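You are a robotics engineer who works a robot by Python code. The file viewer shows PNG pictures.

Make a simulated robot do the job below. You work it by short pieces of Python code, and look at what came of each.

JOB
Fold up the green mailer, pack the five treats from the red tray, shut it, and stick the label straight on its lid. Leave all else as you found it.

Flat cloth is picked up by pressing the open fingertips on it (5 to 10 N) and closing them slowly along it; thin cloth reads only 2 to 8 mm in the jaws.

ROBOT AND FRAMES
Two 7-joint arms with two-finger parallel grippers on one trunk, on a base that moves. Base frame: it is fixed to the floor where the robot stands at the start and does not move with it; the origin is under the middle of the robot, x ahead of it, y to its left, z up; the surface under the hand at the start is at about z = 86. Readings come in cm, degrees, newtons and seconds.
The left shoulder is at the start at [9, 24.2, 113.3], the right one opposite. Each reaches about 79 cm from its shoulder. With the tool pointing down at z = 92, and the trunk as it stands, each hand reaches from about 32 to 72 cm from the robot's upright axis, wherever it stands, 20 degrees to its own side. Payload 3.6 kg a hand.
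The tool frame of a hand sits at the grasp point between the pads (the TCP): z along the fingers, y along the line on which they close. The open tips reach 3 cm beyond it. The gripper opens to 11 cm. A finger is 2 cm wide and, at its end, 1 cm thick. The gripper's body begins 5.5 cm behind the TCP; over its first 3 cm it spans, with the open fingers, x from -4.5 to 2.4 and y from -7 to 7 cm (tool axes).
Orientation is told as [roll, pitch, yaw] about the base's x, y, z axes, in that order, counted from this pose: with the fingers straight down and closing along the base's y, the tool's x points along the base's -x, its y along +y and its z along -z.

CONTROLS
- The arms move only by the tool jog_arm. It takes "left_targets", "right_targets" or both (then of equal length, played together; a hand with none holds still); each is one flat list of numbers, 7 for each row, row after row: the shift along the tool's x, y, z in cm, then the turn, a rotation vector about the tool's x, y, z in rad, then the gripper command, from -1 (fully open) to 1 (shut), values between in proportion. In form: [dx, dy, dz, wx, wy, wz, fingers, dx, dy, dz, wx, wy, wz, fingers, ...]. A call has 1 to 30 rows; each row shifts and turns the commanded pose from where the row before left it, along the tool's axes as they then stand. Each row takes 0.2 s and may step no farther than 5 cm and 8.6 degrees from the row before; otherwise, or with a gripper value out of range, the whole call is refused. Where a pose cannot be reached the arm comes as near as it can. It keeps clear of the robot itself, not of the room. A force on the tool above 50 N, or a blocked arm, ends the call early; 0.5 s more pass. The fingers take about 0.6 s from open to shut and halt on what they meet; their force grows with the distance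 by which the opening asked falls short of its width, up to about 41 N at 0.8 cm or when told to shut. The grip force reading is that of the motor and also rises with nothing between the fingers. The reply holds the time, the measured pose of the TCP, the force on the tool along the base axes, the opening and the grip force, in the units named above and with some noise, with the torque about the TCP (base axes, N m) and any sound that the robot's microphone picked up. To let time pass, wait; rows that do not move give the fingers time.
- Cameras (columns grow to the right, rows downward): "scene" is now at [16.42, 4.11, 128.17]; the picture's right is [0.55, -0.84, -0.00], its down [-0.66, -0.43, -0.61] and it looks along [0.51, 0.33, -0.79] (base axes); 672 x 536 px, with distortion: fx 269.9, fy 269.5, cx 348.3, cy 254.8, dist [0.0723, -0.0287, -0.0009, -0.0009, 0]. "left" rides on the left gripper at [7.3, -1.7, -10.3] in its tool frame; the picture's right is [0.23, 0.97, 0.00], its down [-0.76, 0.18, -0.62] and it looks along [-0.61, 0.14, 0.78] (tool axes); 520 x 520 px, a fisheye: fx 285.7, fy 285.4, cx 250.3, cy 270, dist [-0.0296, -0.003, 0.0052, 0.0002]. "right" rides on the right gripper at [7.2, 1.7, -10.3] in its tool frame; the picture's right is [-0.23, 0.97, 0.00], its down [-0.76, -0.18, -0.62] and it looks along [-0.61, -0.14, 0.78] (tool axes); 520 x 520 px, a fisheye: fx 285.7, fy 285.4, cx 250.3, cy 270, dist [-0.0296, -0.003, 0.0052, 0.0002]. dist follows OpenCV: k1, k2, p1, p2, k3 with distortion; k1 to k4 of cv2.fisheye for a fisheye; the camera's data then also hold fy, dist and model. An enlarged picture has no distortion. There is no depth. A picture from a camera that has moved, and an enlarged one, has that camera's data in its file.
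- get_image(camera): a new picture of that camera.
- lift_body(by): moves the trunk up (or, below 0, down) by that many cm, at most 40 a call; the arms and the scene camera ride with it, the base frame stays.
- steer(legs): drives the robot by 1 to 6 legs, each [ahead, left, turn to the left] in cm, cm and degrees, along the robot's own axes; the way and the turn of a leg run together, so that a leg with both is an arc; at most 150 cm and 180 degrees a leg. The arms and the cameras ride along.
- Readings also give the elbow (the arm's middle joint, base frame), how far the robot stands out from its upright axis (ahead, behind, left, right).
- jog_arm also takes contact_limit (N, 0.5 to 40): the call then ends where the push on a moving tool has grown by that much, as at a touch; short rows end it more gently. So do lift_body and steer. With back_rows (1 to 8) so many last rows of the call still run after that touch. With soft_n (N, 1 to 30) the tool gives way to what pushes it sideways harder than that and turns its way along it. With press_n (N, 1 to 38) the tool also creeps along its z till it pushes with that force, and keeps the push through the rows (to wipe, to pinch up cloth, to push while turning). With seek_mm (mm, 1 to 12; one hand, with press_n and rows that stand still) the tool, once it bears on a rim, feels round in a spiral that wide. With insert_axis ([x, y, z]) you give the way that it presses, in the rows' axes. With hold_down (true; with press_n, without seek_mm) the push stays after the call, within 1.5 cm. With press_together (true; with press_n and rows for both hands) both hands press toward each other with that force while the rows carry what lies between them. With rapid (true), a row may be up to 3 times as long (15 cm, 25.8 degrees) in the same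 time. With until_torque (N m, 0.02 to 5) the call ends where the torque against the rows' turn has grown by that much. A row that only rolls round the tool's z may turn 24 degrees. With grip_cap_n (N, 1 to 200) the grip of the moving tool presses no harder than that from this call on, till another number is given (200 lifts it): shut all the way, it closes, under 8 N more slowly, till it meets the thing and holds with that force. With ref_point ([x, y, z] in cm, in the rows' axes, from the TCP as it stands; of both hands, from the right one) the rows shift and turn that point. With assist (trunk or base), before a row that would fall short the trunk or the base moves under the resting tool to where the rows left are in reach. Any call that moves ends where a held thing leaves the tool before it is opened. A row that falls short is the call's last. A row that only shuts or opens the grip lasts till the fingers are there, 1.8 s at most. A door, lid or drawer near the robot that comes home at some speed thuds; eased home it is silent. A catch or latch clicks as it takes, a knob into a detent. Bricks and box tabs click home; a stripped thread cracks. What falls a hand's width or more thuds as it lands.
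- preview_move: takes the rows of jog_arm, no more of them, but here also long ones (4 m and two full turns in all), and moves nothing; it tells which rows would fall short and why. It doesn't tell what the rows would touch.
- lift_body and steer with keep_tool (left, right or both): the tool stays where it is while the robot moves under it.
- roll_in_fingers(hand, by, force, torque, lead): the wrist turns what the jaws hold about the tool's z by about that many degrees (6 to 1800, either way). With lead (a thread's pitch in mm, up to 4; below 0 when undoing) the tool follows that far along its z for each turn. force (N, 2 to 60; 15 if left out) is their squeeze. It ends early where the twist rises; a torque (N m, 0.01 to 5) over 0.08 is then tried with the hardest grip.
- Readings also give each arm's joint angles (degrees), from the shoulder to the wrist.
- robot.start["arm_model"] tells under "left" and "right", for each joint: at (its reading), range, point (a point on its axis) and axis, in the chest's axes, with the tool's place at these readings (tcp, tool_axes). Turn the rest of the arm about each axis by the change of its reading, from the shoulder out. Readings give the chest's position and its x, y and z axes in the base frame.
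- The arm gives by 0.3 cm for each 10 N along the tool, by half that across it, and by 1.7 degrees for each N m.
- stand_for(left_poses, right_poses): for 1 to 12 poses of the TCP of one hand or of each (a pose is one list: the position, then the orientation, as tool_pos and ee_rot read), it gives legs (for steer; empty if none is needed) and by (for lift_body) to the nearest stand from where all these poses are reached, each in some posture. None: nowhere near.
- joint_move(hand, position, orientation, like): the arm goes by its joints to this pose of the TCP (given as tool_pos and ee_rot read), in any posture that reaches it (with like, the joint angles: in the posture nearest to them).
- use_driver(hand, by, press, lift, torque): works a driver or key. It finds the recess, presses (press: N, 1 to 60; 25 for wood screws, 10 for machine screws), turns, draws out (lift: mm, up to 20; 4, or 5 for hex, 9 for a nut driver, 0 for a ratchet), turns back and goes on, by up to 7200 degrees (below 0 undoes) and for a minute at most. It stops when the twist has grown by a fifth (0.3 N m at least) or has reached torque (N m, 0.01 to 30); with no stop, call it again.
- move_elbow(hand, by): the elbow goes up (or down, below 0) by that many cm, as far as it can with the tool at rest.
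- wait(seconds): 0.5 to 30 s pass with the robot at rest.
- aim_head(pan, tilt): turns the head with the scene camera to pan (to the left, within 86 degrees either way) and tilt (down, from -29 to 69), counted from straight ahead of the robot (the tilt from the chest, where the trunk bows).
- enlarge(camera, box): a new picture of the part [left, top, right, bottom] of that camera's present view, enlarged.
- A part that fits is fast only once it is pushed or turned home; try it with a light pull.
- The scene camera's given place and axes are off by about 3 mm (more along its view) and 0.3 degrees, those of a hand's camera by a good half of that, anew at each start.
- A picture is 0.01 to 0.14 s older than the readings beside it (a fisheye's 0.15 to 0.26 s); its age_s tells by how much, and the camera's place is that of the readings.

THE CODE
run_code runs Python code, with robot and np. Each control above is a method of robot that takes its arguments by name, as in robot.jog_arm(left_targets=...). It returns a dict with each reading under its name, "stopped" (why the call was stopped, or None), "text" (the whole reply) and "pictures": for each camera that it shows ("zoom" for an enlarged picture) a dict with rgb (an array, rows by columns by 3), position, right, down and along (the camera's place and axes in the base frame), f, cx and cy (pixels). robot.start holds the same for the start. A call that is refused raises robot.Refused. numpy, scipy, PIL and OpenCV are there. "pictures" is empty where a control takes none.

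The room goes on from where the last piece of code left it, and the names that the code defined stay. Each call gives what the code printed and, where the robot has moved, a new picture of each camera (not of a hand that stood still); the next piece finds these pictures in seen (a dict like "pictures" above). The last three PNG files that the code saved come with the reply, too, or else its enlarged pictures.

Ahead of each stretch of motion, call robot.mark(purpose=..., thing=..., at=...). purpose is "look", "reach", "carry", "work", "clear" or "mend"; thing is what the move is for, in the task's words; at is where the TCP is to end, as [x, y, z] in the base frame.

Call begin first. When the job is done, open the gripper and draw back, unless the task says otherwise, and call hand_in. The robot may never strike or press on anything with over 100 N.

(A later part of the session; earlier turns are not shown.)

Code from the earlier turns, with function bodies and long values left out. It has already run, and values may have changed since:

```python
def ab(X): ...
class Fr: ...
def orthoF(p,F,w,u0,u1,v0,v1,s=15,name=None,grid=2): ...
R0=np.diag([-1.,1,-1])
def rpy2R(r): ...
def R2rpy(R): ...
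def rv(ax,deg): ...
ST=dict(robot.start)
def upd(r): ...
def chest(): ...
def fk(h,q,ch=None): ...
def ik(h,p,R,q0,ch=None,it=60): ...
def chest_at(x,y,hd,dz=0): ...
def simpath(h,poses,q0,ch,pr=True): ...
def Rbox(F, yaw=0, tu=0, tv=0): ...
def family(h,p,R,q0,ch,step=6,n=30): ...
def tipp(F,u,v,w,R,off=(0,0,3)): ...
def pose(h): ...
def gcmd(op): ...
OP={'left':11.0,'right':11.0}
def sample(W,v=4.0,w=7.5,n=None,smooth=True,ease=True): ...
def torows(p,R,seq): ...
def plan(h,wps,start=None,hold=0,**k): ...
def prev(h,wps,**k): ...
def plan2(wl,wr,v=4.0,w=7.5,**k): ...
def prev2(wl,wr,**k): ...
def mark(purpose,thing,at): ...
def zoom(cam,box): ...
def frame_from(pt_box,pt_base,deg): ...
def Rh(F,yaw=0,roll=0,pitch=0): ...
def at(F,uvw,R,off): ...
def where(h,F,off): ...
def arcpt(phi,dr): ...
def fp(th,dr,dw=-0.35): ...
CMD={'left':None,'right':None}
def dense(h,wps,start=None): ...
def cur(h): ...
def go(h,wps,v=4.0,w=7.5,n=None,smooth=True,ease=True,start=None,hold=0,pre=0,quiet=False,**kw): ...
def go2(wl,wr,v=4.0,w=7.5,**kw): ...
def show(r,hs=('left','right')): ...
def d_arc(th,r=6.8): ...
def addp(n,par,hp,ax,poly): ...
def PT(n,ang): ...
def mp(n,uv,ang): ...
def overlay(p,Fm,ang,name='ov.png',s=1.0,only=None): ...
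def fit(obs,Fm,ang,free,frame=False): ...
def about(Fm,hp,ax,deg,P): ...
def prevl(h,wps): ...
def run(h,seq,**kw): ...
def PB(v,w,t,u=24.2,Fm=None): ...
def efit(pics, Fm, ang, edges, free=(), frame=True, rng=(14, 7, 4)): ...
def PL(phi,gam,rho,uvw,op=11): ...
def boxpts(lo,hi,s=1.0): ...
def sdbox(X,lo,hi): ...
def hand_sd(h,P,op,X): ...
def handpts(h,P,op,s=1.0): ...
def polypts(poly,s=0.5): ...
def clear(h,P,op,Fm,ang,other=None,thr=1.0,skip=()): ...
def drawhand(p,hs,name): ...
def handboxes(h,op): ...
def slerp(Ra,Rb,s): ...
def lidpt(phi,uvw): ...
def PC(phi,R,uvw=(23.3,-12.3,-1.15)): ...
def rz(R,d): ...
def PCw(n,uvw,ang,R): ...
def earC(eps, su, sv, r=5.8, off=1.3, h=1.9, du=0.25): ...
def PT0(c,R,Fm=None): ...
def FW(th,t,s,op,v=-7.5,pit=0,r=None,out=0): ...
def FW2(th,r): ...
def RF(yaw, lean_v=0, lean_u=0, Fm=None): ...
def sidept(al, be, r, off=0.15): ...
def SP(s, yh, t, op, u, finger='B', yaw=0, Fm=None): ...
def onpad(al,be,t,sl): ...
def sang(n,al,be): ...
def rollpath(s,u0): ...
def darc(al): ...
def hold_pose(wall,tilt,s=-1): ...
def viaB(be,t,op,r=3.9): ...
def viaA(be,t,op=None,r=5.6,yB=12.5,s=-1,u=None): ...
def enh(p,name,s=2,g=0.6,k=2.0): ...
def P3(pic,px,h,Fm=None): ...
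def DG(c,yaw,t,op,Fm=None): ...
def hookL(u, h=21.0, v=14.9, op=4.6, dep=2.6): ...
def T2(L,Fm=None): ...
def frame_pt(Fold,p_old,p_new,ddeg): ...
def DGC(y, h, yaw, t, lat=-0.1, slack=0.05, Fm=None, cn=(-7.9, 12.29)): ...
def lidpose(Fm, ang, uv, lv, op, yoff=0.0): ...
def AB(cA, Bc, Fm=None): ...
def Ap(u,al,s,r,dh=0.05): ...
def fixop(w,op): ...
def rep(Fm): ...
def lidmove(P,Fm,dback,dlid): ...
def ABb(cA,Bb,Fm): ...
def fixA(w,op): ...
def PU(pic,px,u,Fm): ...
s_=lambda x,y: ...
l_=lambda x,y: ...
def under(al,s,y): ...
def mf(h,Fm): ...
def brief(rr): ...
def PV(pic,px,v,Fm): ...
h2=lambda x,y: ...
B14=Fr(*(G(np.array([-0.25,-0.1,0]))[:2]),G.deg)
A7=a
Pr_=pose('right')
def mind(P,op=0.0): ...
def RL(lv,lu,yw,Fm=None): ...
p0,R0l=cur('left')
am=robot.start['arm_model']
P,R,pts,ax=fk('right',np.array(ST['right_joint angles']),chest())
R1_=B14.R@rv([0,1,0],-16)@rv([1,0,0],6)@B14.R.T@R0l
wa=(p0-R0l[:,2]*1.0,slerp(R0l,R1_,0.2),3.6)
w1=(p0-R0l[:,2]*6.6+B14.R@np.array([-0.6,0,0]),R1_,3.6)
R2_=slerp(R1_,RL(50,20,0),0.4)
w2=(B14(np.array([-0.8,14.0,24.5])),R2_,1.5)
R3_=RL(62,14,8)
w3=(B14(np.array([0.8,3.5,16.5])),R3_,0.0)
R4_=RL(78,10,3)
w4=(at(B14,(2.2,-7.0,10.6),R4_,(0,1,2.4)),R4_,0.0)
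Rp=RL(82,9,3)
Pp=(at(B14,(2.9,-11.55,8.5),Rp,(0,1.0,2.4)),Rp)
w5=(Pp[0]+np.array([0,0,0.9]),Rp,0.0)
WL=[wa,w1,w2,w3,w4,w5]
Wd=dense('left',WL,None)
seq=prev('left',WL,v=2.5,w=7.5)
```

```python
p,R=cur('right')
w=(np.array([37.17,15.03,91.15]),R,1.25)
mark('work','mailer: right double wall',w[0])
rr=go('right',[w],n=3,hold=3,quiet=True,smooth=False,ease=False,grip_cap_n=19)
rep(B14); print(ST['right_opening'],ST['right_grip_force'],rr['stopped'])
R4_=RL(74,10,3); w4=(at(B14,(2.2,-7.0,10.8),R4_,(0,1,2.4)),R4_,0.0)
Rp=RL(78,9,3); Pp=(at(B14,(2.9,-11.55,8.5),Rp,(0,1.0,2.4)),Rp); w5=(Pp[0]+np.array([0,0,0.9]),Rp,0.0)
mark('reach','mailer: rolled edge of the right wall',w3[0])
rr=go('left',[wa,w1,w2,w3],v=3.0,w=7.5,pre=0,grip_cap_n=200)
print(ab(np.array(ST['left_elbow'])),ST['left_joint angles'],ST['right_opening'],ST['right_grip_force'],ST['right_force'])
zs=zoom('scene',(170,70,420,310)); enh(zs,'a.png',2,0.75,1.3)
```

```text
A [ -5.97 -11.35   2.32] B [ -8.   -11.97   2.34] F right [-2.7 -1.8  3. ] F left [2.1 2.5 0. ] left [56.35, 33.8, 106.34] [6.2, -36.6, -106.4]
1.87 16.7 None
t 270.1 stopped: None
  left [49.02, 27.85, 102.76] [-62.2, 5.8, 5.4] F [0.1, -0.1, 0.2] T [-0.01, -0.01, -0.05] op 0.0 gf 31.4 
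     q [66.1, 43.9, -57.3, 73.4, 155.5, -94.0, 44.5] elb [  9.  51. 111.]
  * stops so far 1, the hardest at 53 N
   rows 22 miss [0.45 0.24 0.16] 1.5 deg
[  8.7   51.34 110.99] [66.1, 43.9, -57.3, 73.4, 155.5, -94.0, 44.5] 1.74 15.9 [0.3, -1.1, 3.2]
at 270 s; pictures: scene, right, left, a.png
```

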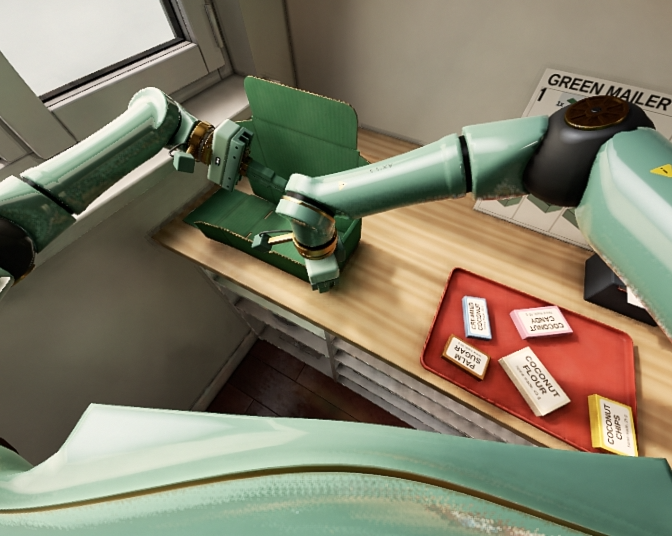

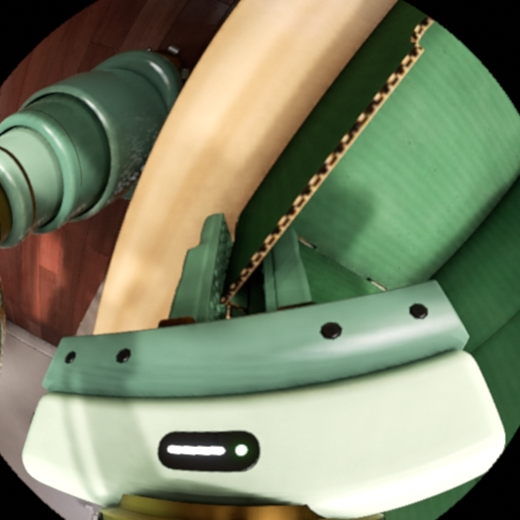

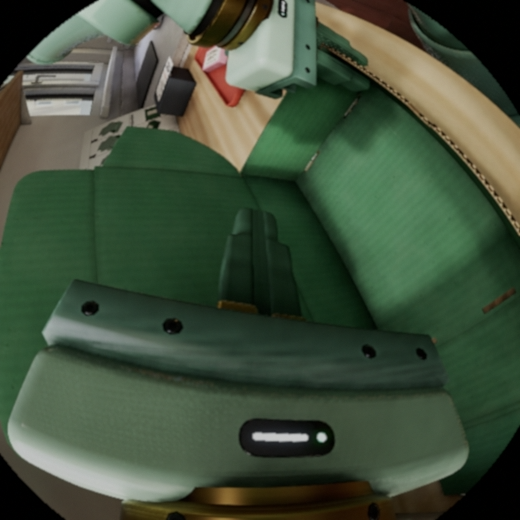

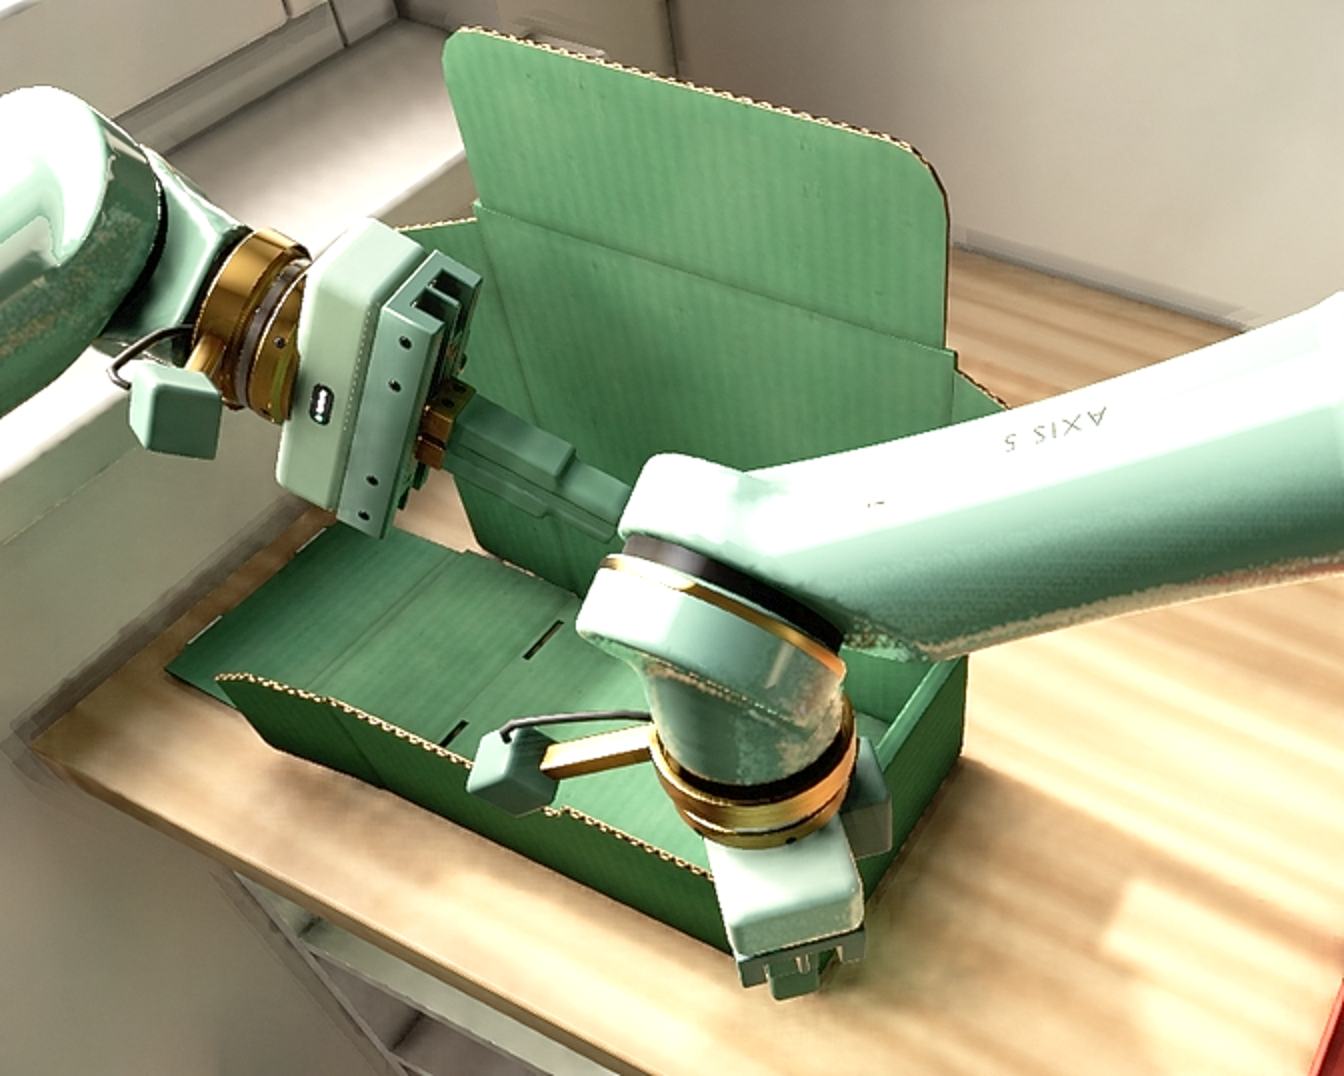

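```python
w4=(at(B14,(2.8,-7.0,11.0),R4_,(0,1,2.4)),R4_,0.0)
Pp=(at(B14,(3.5,-11.55,8.5),Rp,(0,1.0,2.4)),Rp); w5=(Pp[0]+np.array([0,0,1.1]),Rp,0.0)
print(robot.preview_move(left_targets=plan('left',[w4,w5],v=2.5,w=7)[0])['text'])
mark('reach','mailer: rolled edge of the right wall',w5[0])
rr=go('left',[w4,w5],v=2.2,w=6,hold=2)
print(ab(np.array(ST['left_elbow'])),ST['right_opening'],ST['right_grip_force'],ST['right_force'],where('left',B14,(0,1,2.4)))
zl=zoom('left',(200,130,380,310)); enh(zl,'a.png',2,0.7,1.5)
zr=zoom('right',(270,200,420,320)); enh(zr,'b.png',2,0.7,1.2)
```

```text
every row is in reach
t 272.4 stopped: None
  left [48.57, 14.72, 97.47] [-78.1, 1.5, -2.7] F [-0.4, 0.2, 0.0] T [0.0, 0.0, -0.01] op 0.0 gf 32.2 
     q [51.1, 24.6, -45.7, 69.0, 149.8, -91.4, 33.0] elb [ 12.  44. 103.]
  * left_mean force [0.13, -0.46, 0.11]
  * right_mean force [-0.77, -0.93, 3.97]
  * stops so far 1, the hardest at 53 N
   rows 11 miss [0.57 0.25 0.29] 1.6 deg
[ 11.99  43.72 102.52] 1.7 20.0 [0.4, -0.7, 4.3] [  4.06 -11.17   9.9 ]
at 272 s; pictures: scene, left, a.png, b.png
```

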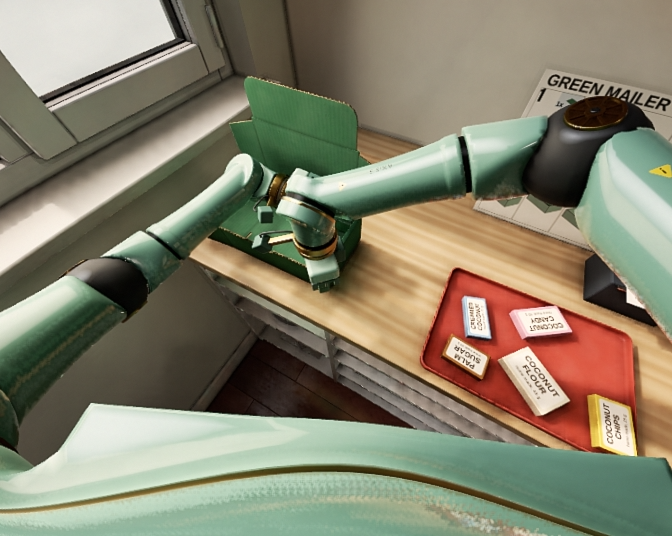

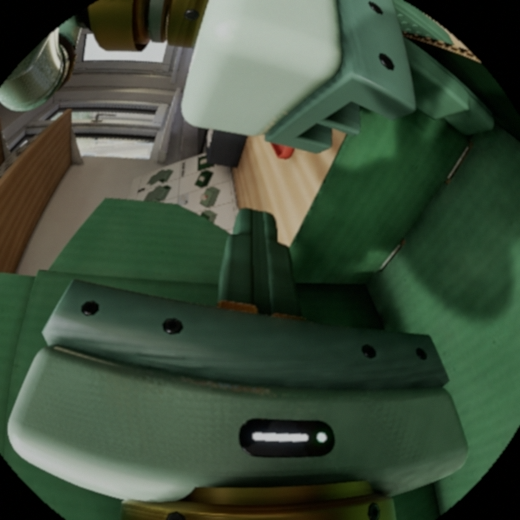

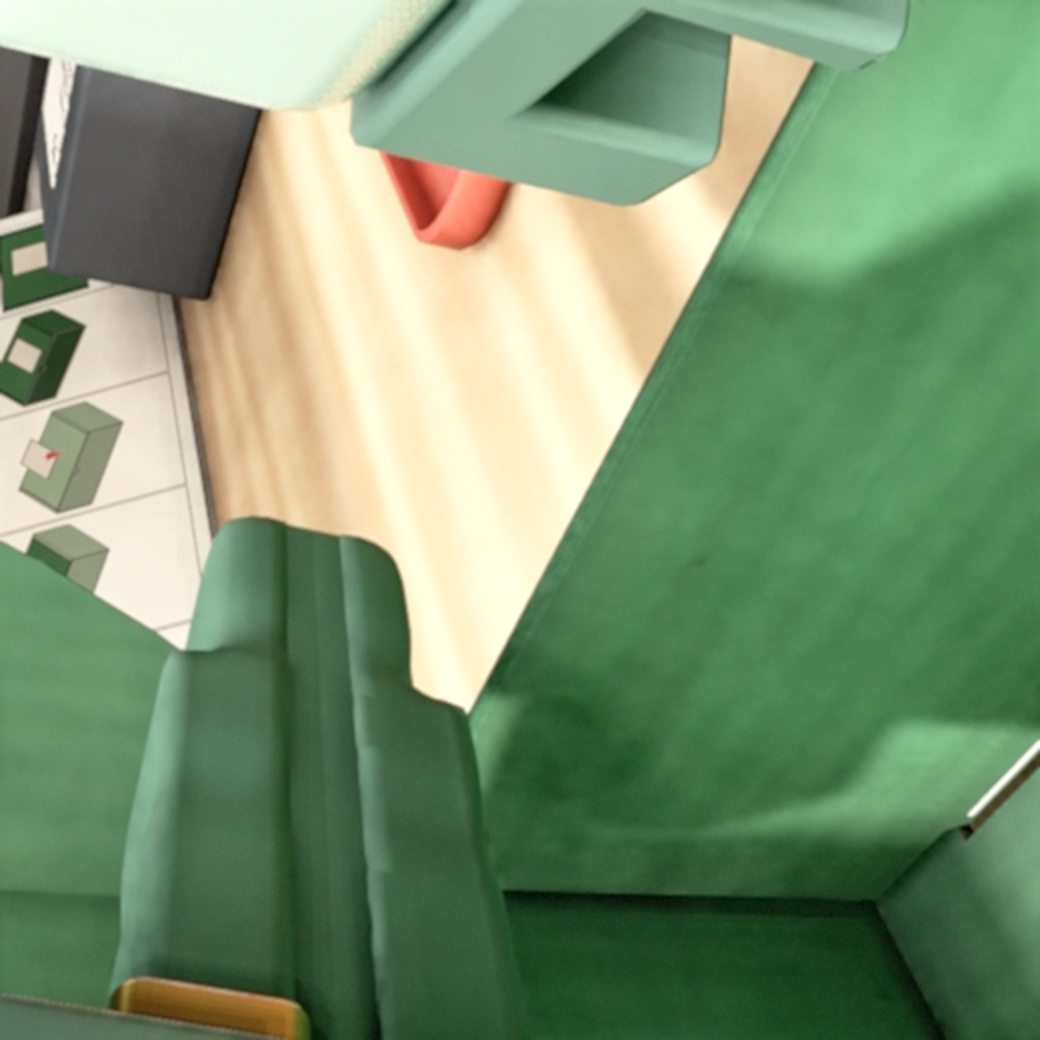

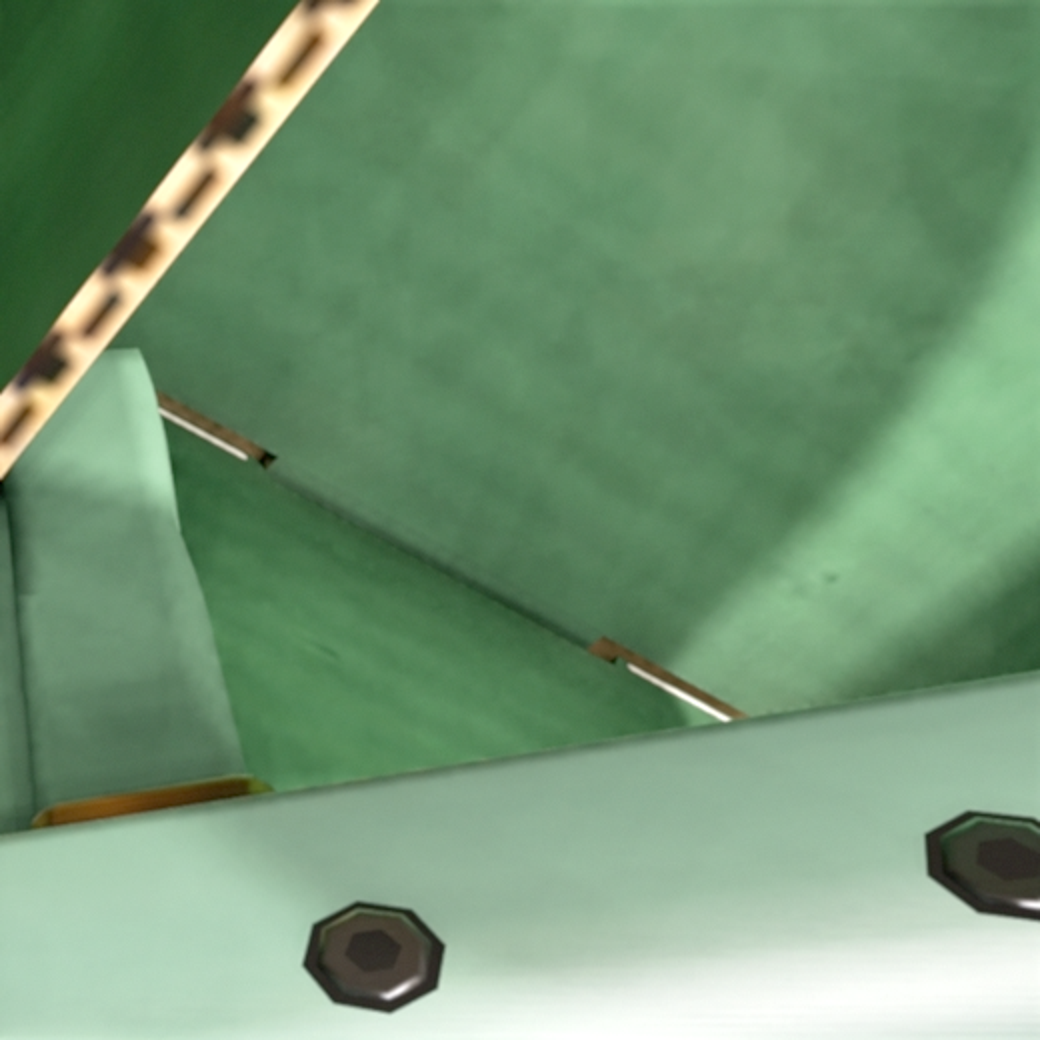

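```python
CMD['left']=None
wp=lambda h:(at(B14,(3.7,-11.55,h),Rp,(0,1.0,1.9)),Rp,0.0)
mark('work','mailer: rolled edge of the right wall, tabs into slots',wp(7.7)[0])
rr=run('left',[wp(9.3),wp(8.8),wp(8.5),wp(8.25),wp(8.0),wp(7.8),wp(7.6),wp(7.6),wp(7.6)],contact_limit=22)
brief(rr); print(where('left',B14,(0,1,1.9)))
zl=zoom('left',(260,130,480,310)); enh(zl,'a.png',2,0.7,1.5)
zr=zoom('right',(270,200,420,320)); enh(zr,'b.png',2,0.7,1.2);
```

```text
t 274.6 stopped: None
  left [48.12, 13.96, 95.62] [-78.7, 2.7, -3.5] F [-1.6, 3.8, 11.3] T [-0.16, -0.05, -0.03] op 0.0 gf 31.8 
     q [50.1, 22.9, -46.3, 66.0, 150.1, -92.5, 31.4] elb [ 12.  43. 102.]
  * left_mean force [-1.29, 4.1, 11.96]
  * right_mean force [1.21, -1.22, 3.1]
  * stops so far 1, the hardest at 53 N
   miss [-0.04  0.02  0.55]
clock: 274.6
left_tool_pos: [48.12, 13.96, 95.62]
left_force: [-1.6, 3.8, 11.3]
left_mean force: [-1.29, 4.1, 11.96]
left_wrist_torque: [-0.16, -0.05, -0.03]
left_opening: 0.0
left_grip_force: 31.8
right_tool_pos: [37.25, 15.09, 91.43]
right_ee_rot: [0.0, 0.0, -58.0]
right_force: [1.7, -1.1, 1.9]
right_mean force: [1.21, -1.22, 3.1]
right_wrist_torque: [0.46, -0.93, -0.08]
right_opening: 1.67
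right_grip_force: 19.3
stops so far: 1, the hardest at 53 N
[  3.66 -11.56   8.17]
at 275 s; pictures: scene, left, a.png, b.png
```

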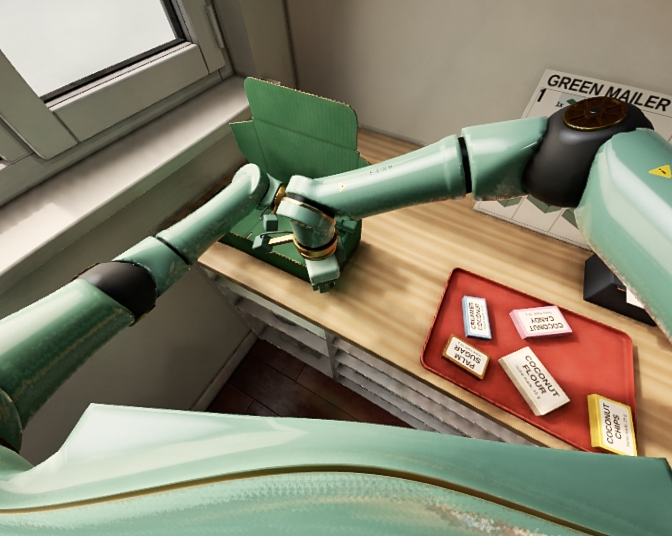

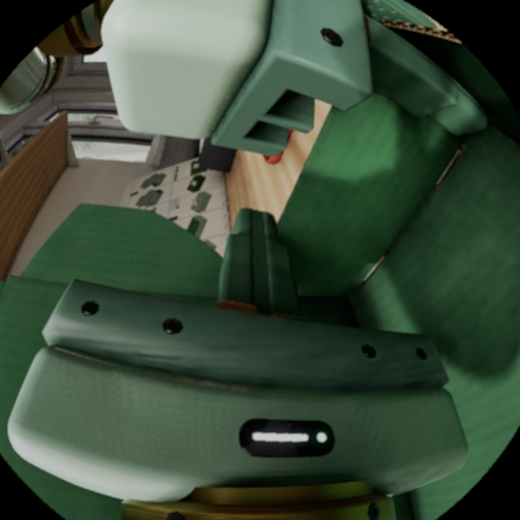

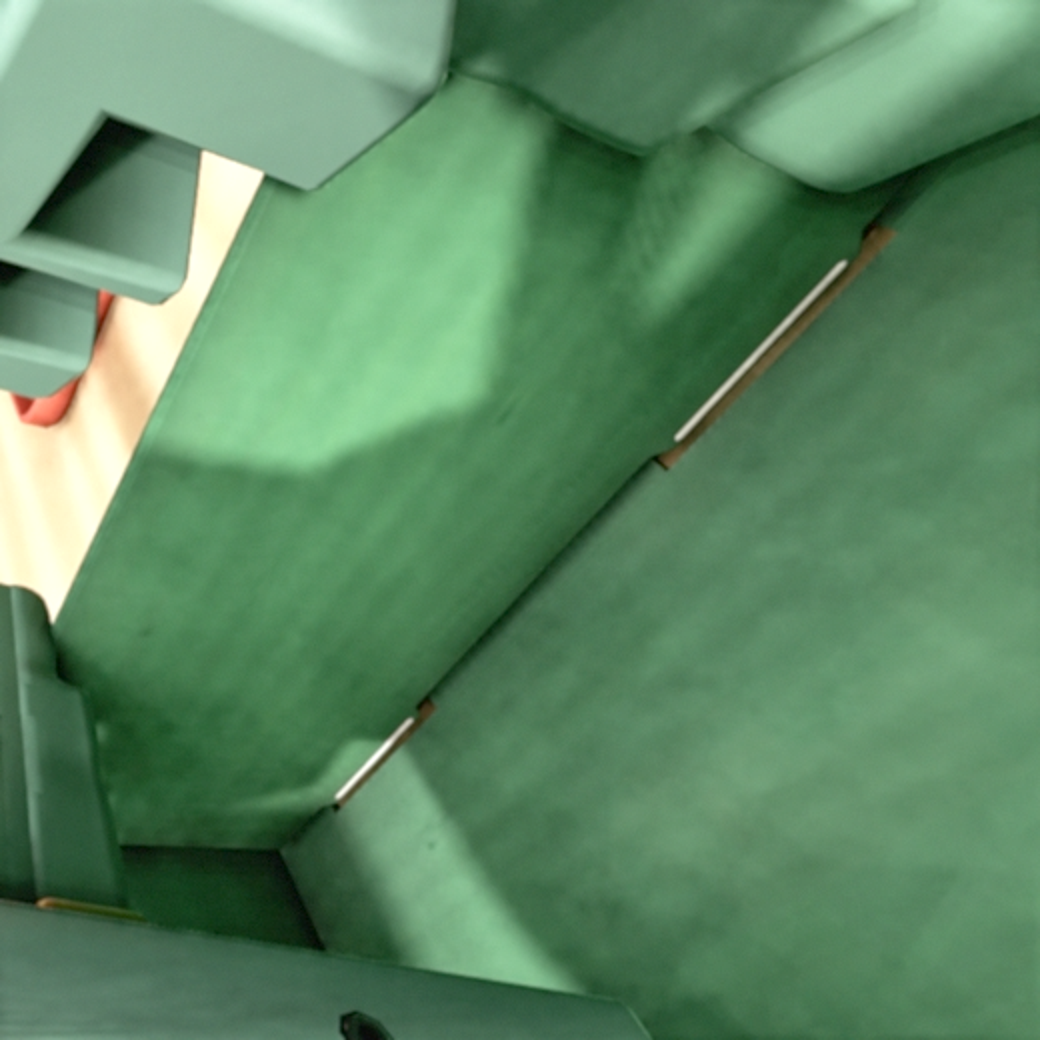

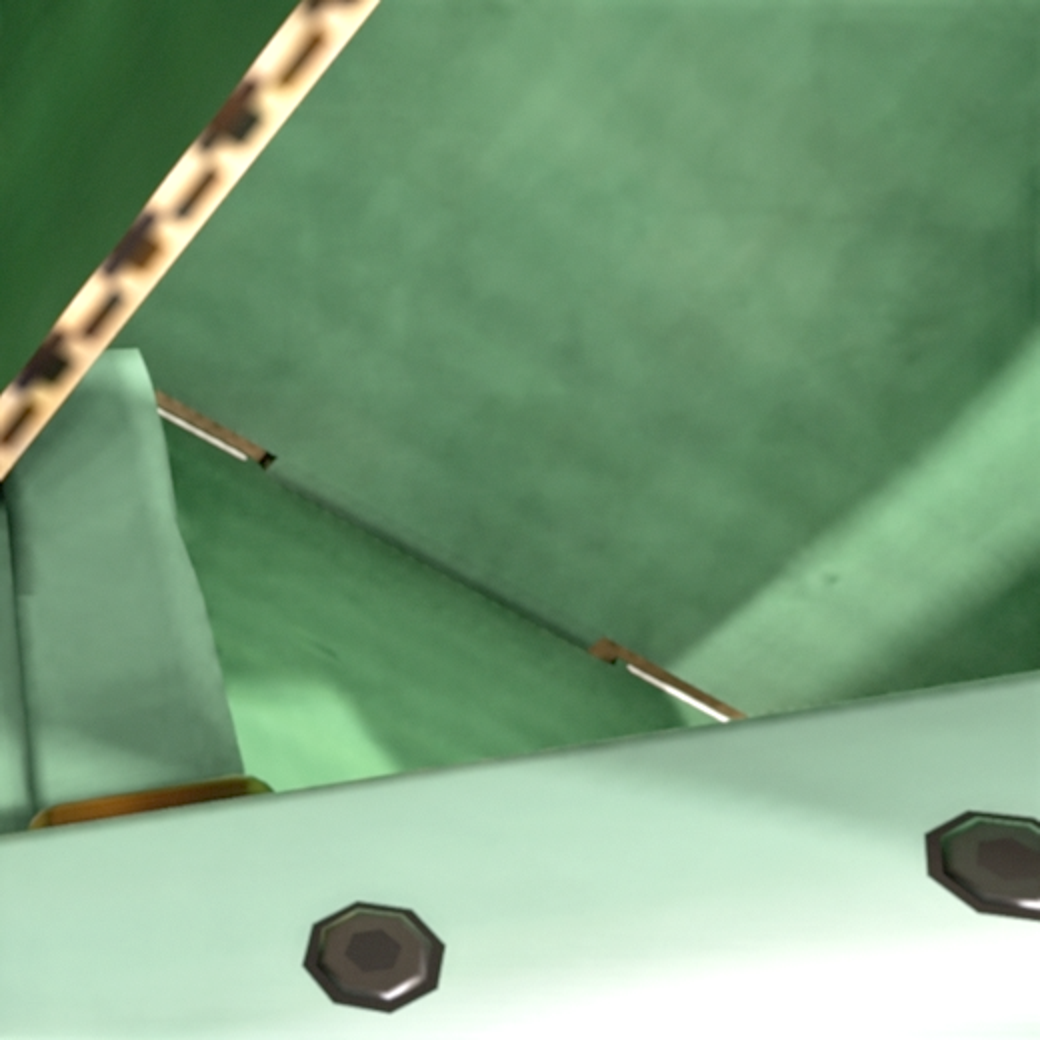

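```python
mark('work','mailer: rolled edge of the right wall, tabs into slots',wp(6.9)[0])
rr=run('left',[wp(7.4),wp(7.2),wp(7.05),wp(6.9),wp(6.9),wp(6.9),wp(6.9)])
brief(rr); print(where('left',B14,(0,1,1.9)))
zl=zoom('left',(260,130,480,310)); enh(zl,'a.png',2,0.7,1.5)
zr=zoom('right',(270,200,420,320)); enh(zr,'b.png',2,0.7,1.2);
z2=zoom('right',(215,280,265,330)); enh(z2,'c.png',2,0.6,2.0);
```

```text
t 276.1 stopped: None
  left [48.2, 14.09, 95.34] [-79.4, 2.4, -3.6] F [-5.5, 3.9, 23.9] T [-0.41, -0.16, -0.06] op 0.0 gf 31.8 
     q [49.9, 22.4, -46.0, 64.8, 150.8, -93.3, 30.4] elb [ 12.  42. 102.]
  * left_mean force [-4.95, 4.51, 23.65]
  * right_mean force [4.54, -1.08, -0.1]
  * stops so far 1, the hardest at 53 N
   miss [0.04 0.15 0.97]
clock: 276.1
left_tool_pos: [48.2, 14.09, 95.34]
left_force: [-5.5, 3.9, 23.9]
left_mean force: [-4.95, 4.51, 23.65]
left_wrist_torque: [-0.41, -0.16, -0.06]
left_opening: 0.0
left_grip_force: 31.8
right_tool_pos: [37.22, 15.02, 91.24]
right_ee_rot: [-0.3, 0.1, -58.0]
right_force: [5.7, -0.7, -0.2]
right_mean force: [4.54, -1.08, -0.1]
right_wrist_torque: [0.52, -0.76, -0.09]
right_opening: 1.67
right_grip_force: 19.3
stops so far: 1, the hardest at 53 N
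[  3.72 -11.43   7.91]
at 276 s; pictures: scene, a.png, b.png, c.png
```

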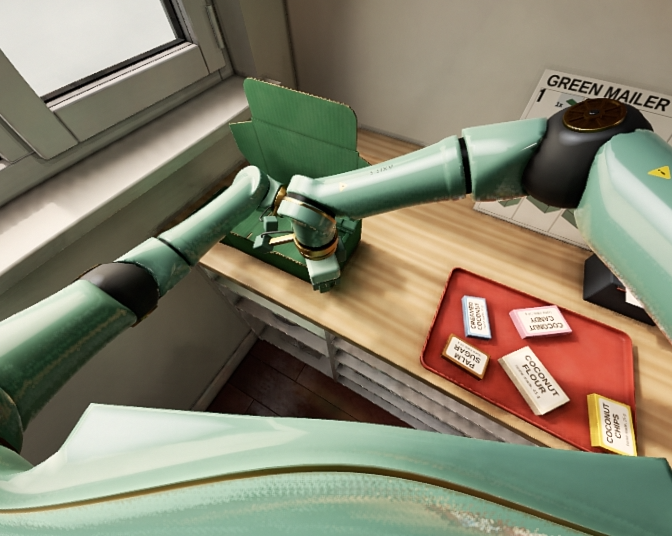

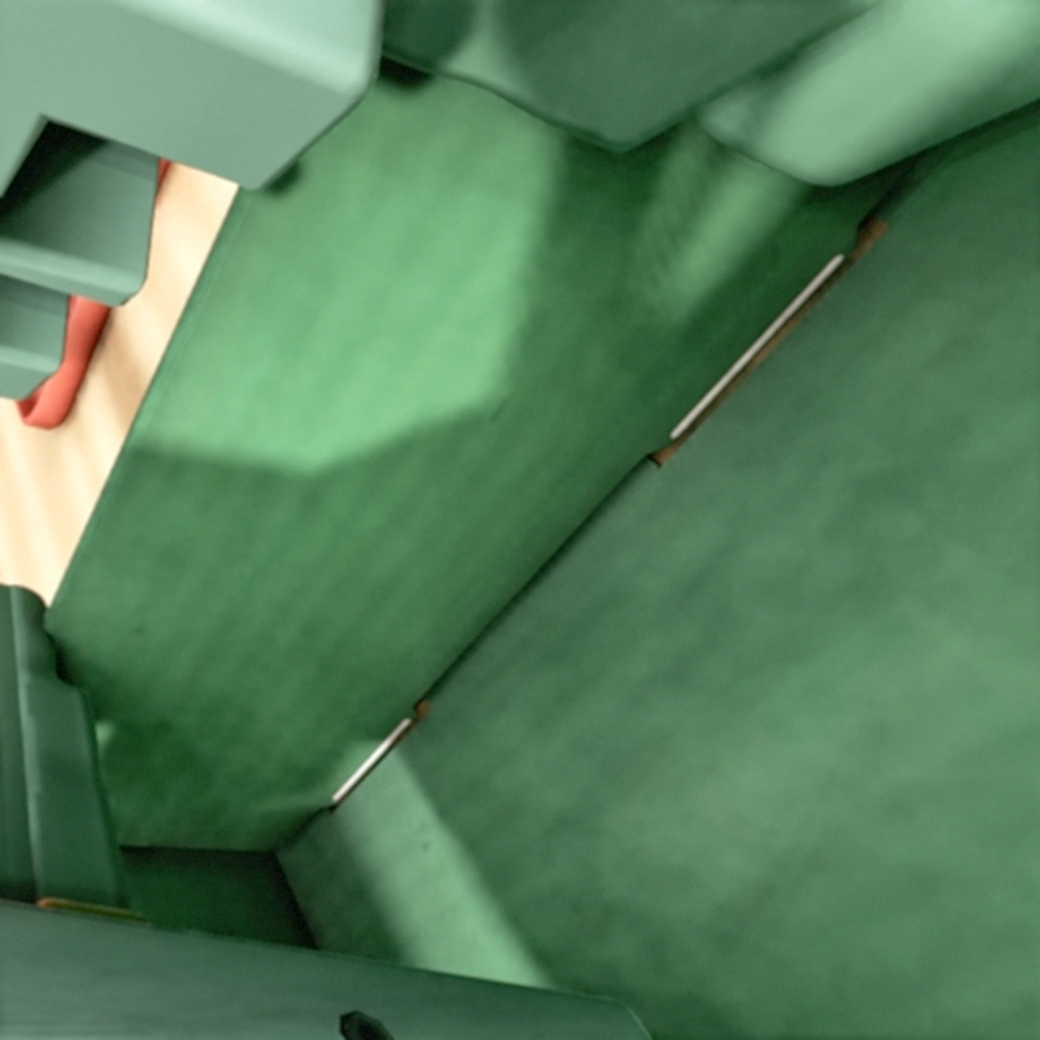

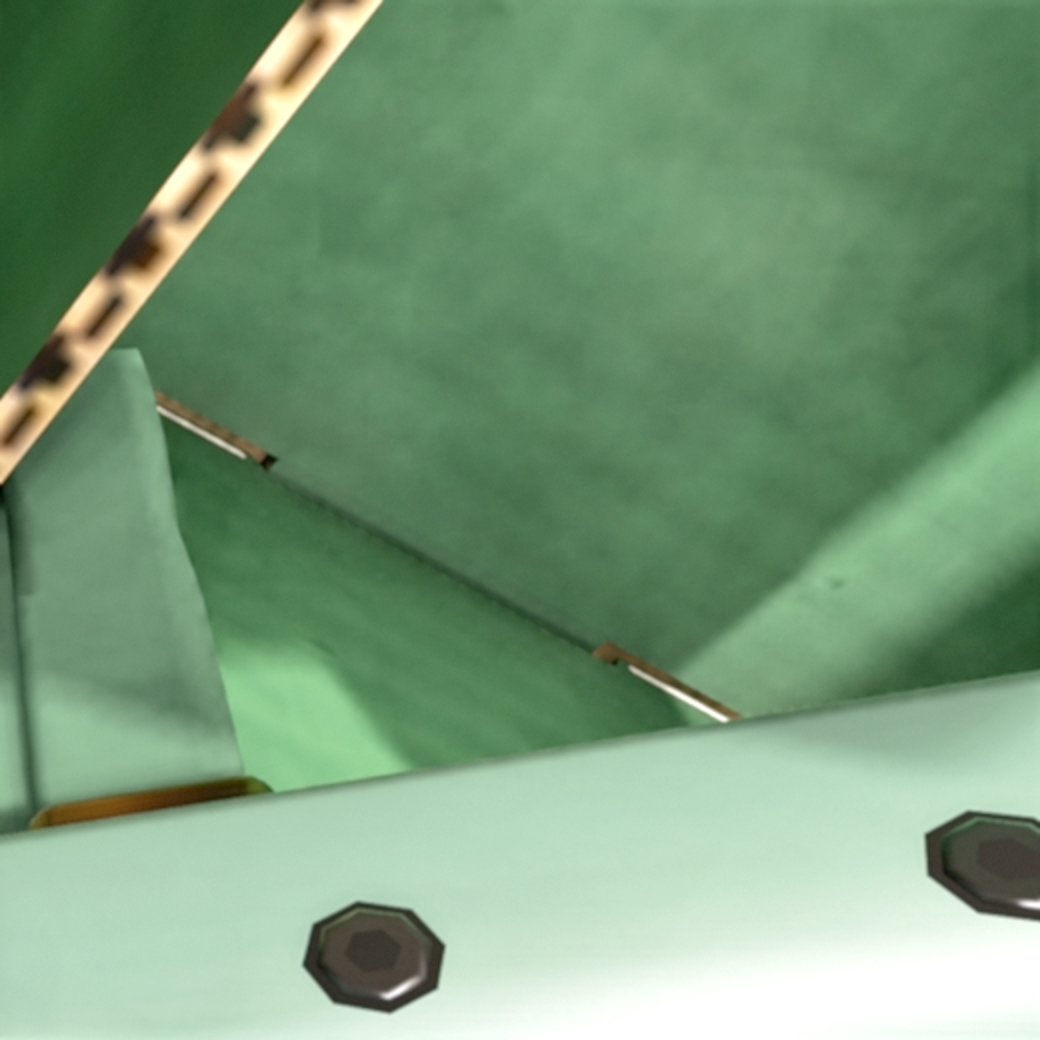

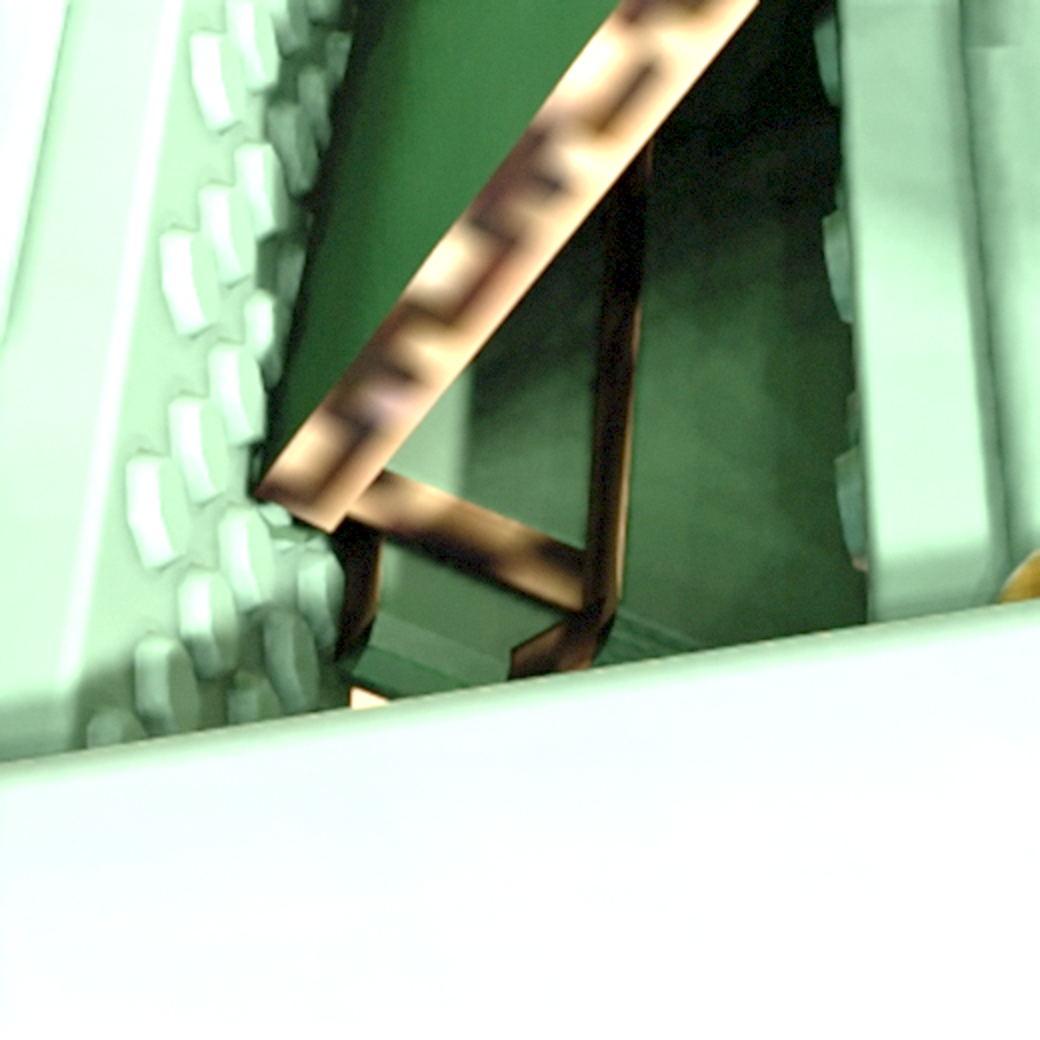

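```python
p,R=cur('right')
wl=(wp(6.5)[0]+B14.R@np.array([0.1,0.25,0]),Rp,0.0); wr=(p+np.array([0,0,-0.55]),R,OP['right'])
pl0,Rl0=cur('left')
seqL=[(pl0+(wl[0]-pl0)*t,Rp,0.0) for t in (0.33,0.66,1,1,1,1)]; seqR=[(p+(wr[0]-p)*t,R,OP['right']) for t in (0.33,0.66,1,1,1,1)]
mark('work','mailer: rolled edge of the right wall, tabs into slots',wl[0])
rr=upd(robot.jog_arm(left_targets=torows(pl0,Rl0,seqL),right_targets=torows(p,R,seqR)))
CMD['left']=None if rr['stopped'] else wl[:2]; CMD['right']=None if rr['stopped'] else wr[:2]
brief(rr); print(where('left',B14,(0,1,1.9)))
zl=zoom('left',(400,130,480,210)); enh(zl,'a.png',2,0.7,1.5)
zr=zoom('right',(270,200,420,320)); enh(zr,'b.png',2,0.7,1.2);
z2=zoom('right',(215,280,265,330)); enh(z2,'c.png',2,0.6,2.0);
```

```text
clock: 277.5
left_tool_pos: [48.17, 13.94, 95.25]
left_force: [-9.8, 2.4, 30.4]
left_mean force: [-9.4, 1.87, 30.13]
left_wrist_torque: [-0.6, -0.09, -0.13]
left_opening: 0.0
left_grip_force: 31.6
right_tool_pos: [37.22, 15.01, 91.19]
right_ee_rot: [-0.4, 0.0, -58.1]
right_force: [6.4, -2.0, 13.5]
right_mean force: [5.96, -2.25, 13.34]
right_wrist_torque: [0.38, -0.63, -0.08]
right_opening: 1.74
right_grip_force: 19.3
stops so far: 1, the hardest at 53 N
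[  3.72 -11.59   7.83]
at 278 s; pictures: scene, a.png, b.png, c.png
```

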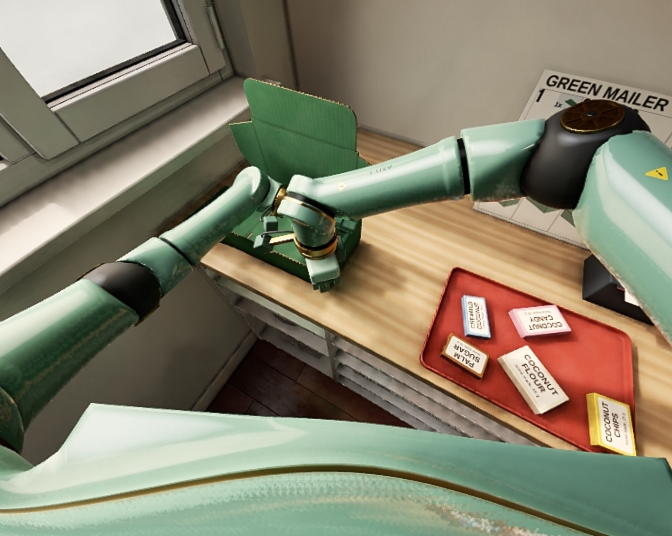

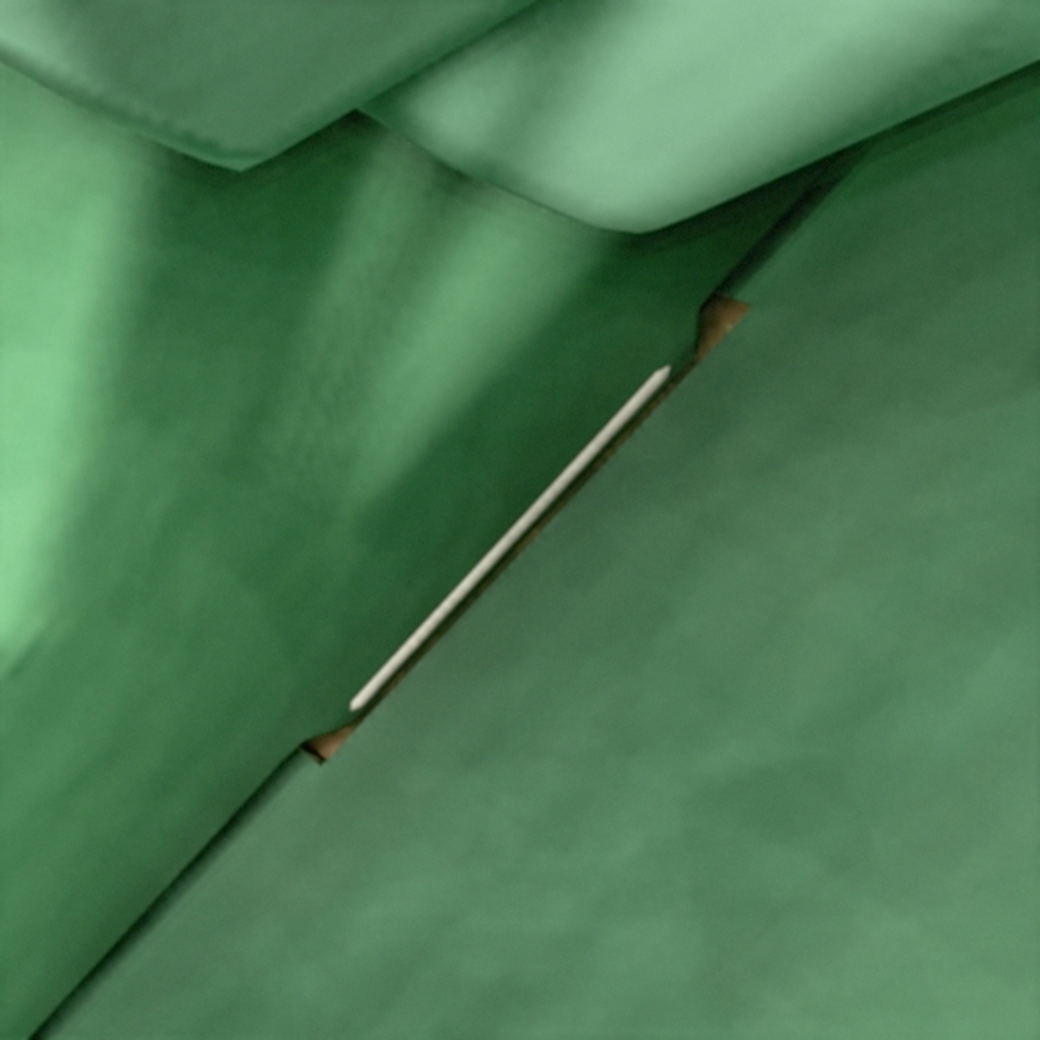

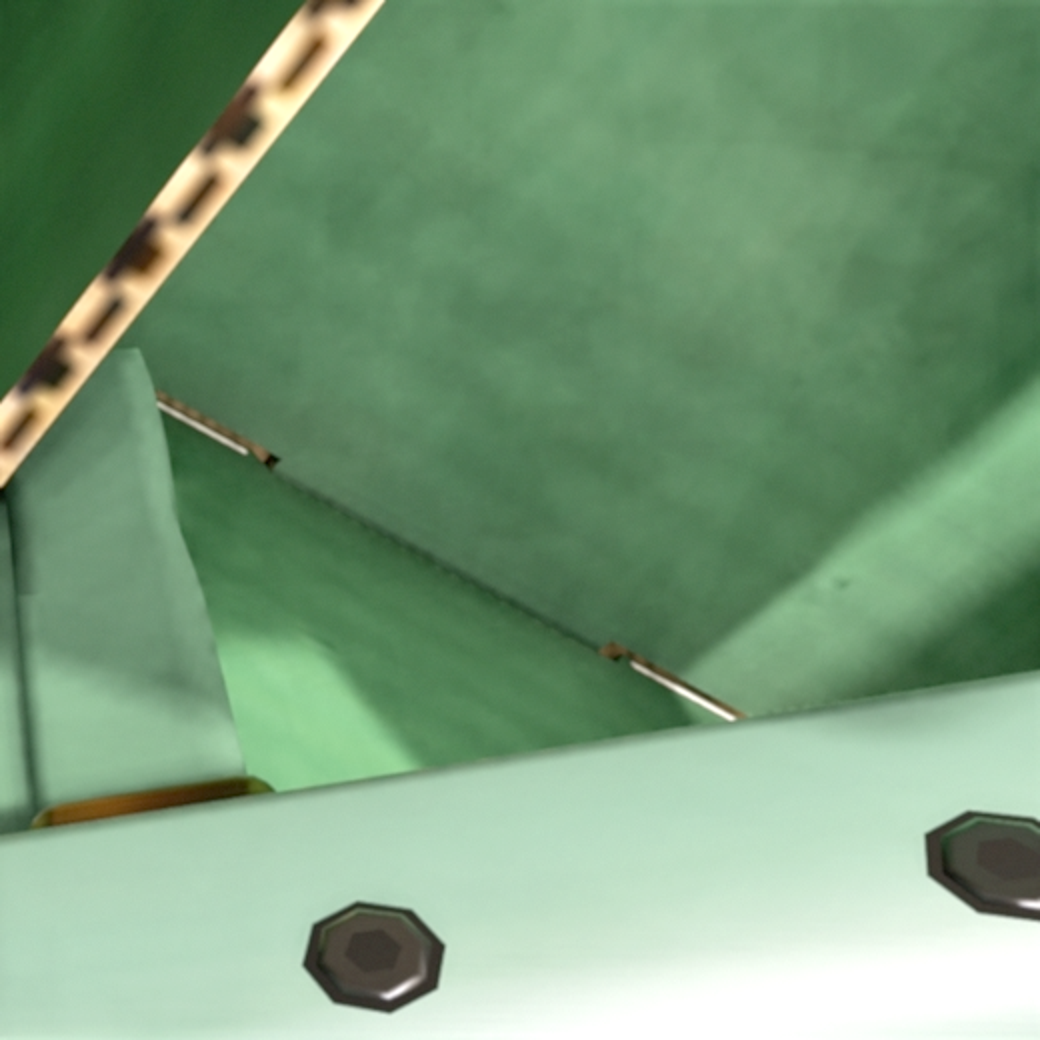

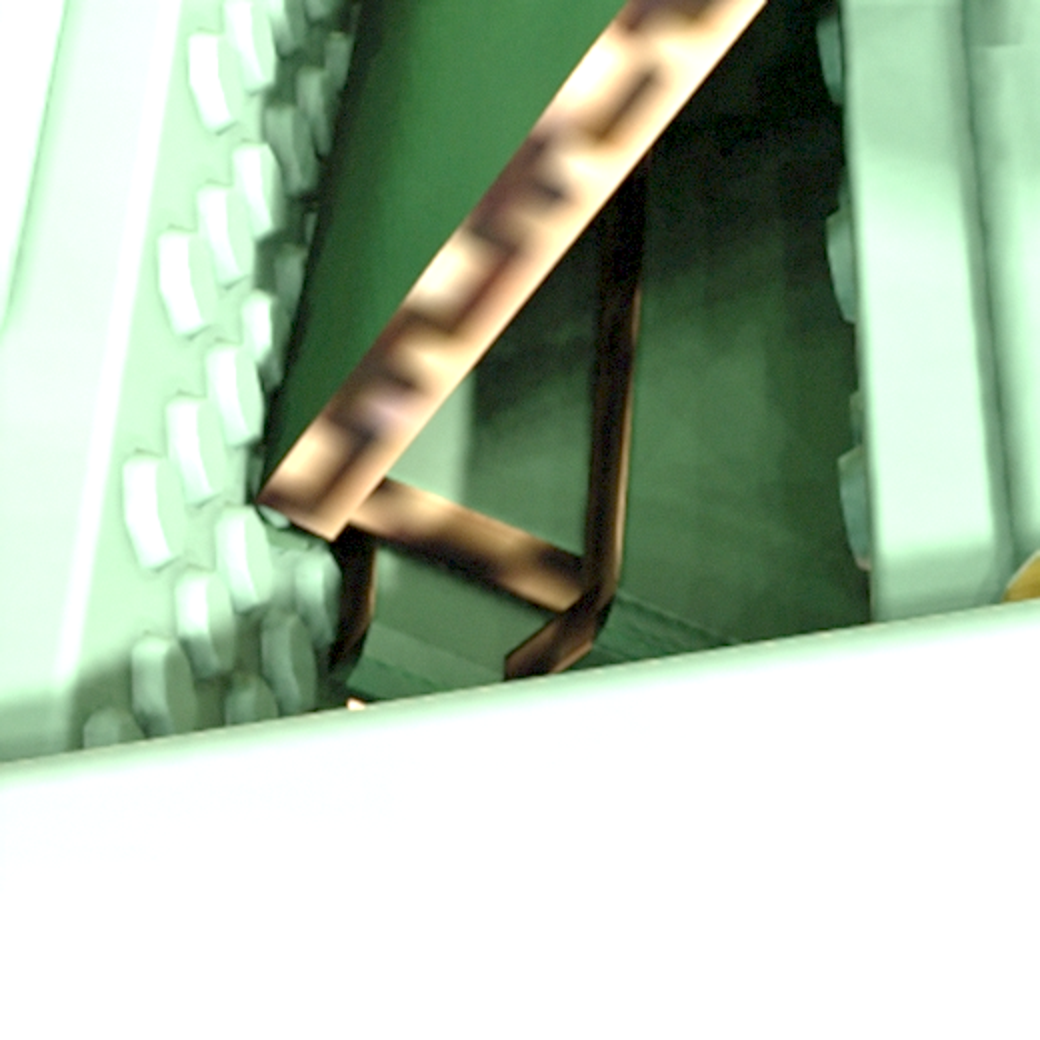

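```python
p,R=cur('right')
w=(np.array([37.17,15.03,91.15])+R@np.array([0,0.27,0]),R,2.5)
mark('work','mailer: right inner wall, try whether the tabs hold',w[0])
rr=go('right',[w],n=3,hold=3,quiet=True,smooth=False,ease=False)
brief(rr); print(where('left',B14,(0,1,1.9)),CMD['left'] is None)
zl=zoom('left',(400,130,480,210)); enh(zl,'a.png',2,0.7,1.5)
zr=zoom('right',(270,200,420,320)); enh(zr,'b.png',2,0.7,1.2);
z2=zoom('right',(210,280,260,330)); enh(z2,'c.png',2,0.6,2.0);
```

```text
clock: 279.4
left_tool_pos: [48.2, 13.96, 95.27]
left_force: [-8.5, 1.5, 29.6]
left_mean force: [-8.7, 1.42, 30.37]
left_wrist_torque: [-0.58, 0.02, -0.17]
left_opening: 0.0
left_grip_force: 31.5
right_tool_pos: [37.23, 15.1, 91.31]
right_ee_rot: [-2.1, 0.0, -58.1]
right_force: [-1.4, 0.7, -0.3]
right_mean force: [0.31, -0.24, -0.14]
right_wrist_torque: [0.0, -0.06, -0.03]
right_opening: 2.48
right_grip_force: 1.2
heard: click, click
stops so far: 1, the hardest at 53 N
[  3.74 -11.57   7.85] False
at 279 s; pictures: scene, right, a.png, b.png, c.png
```

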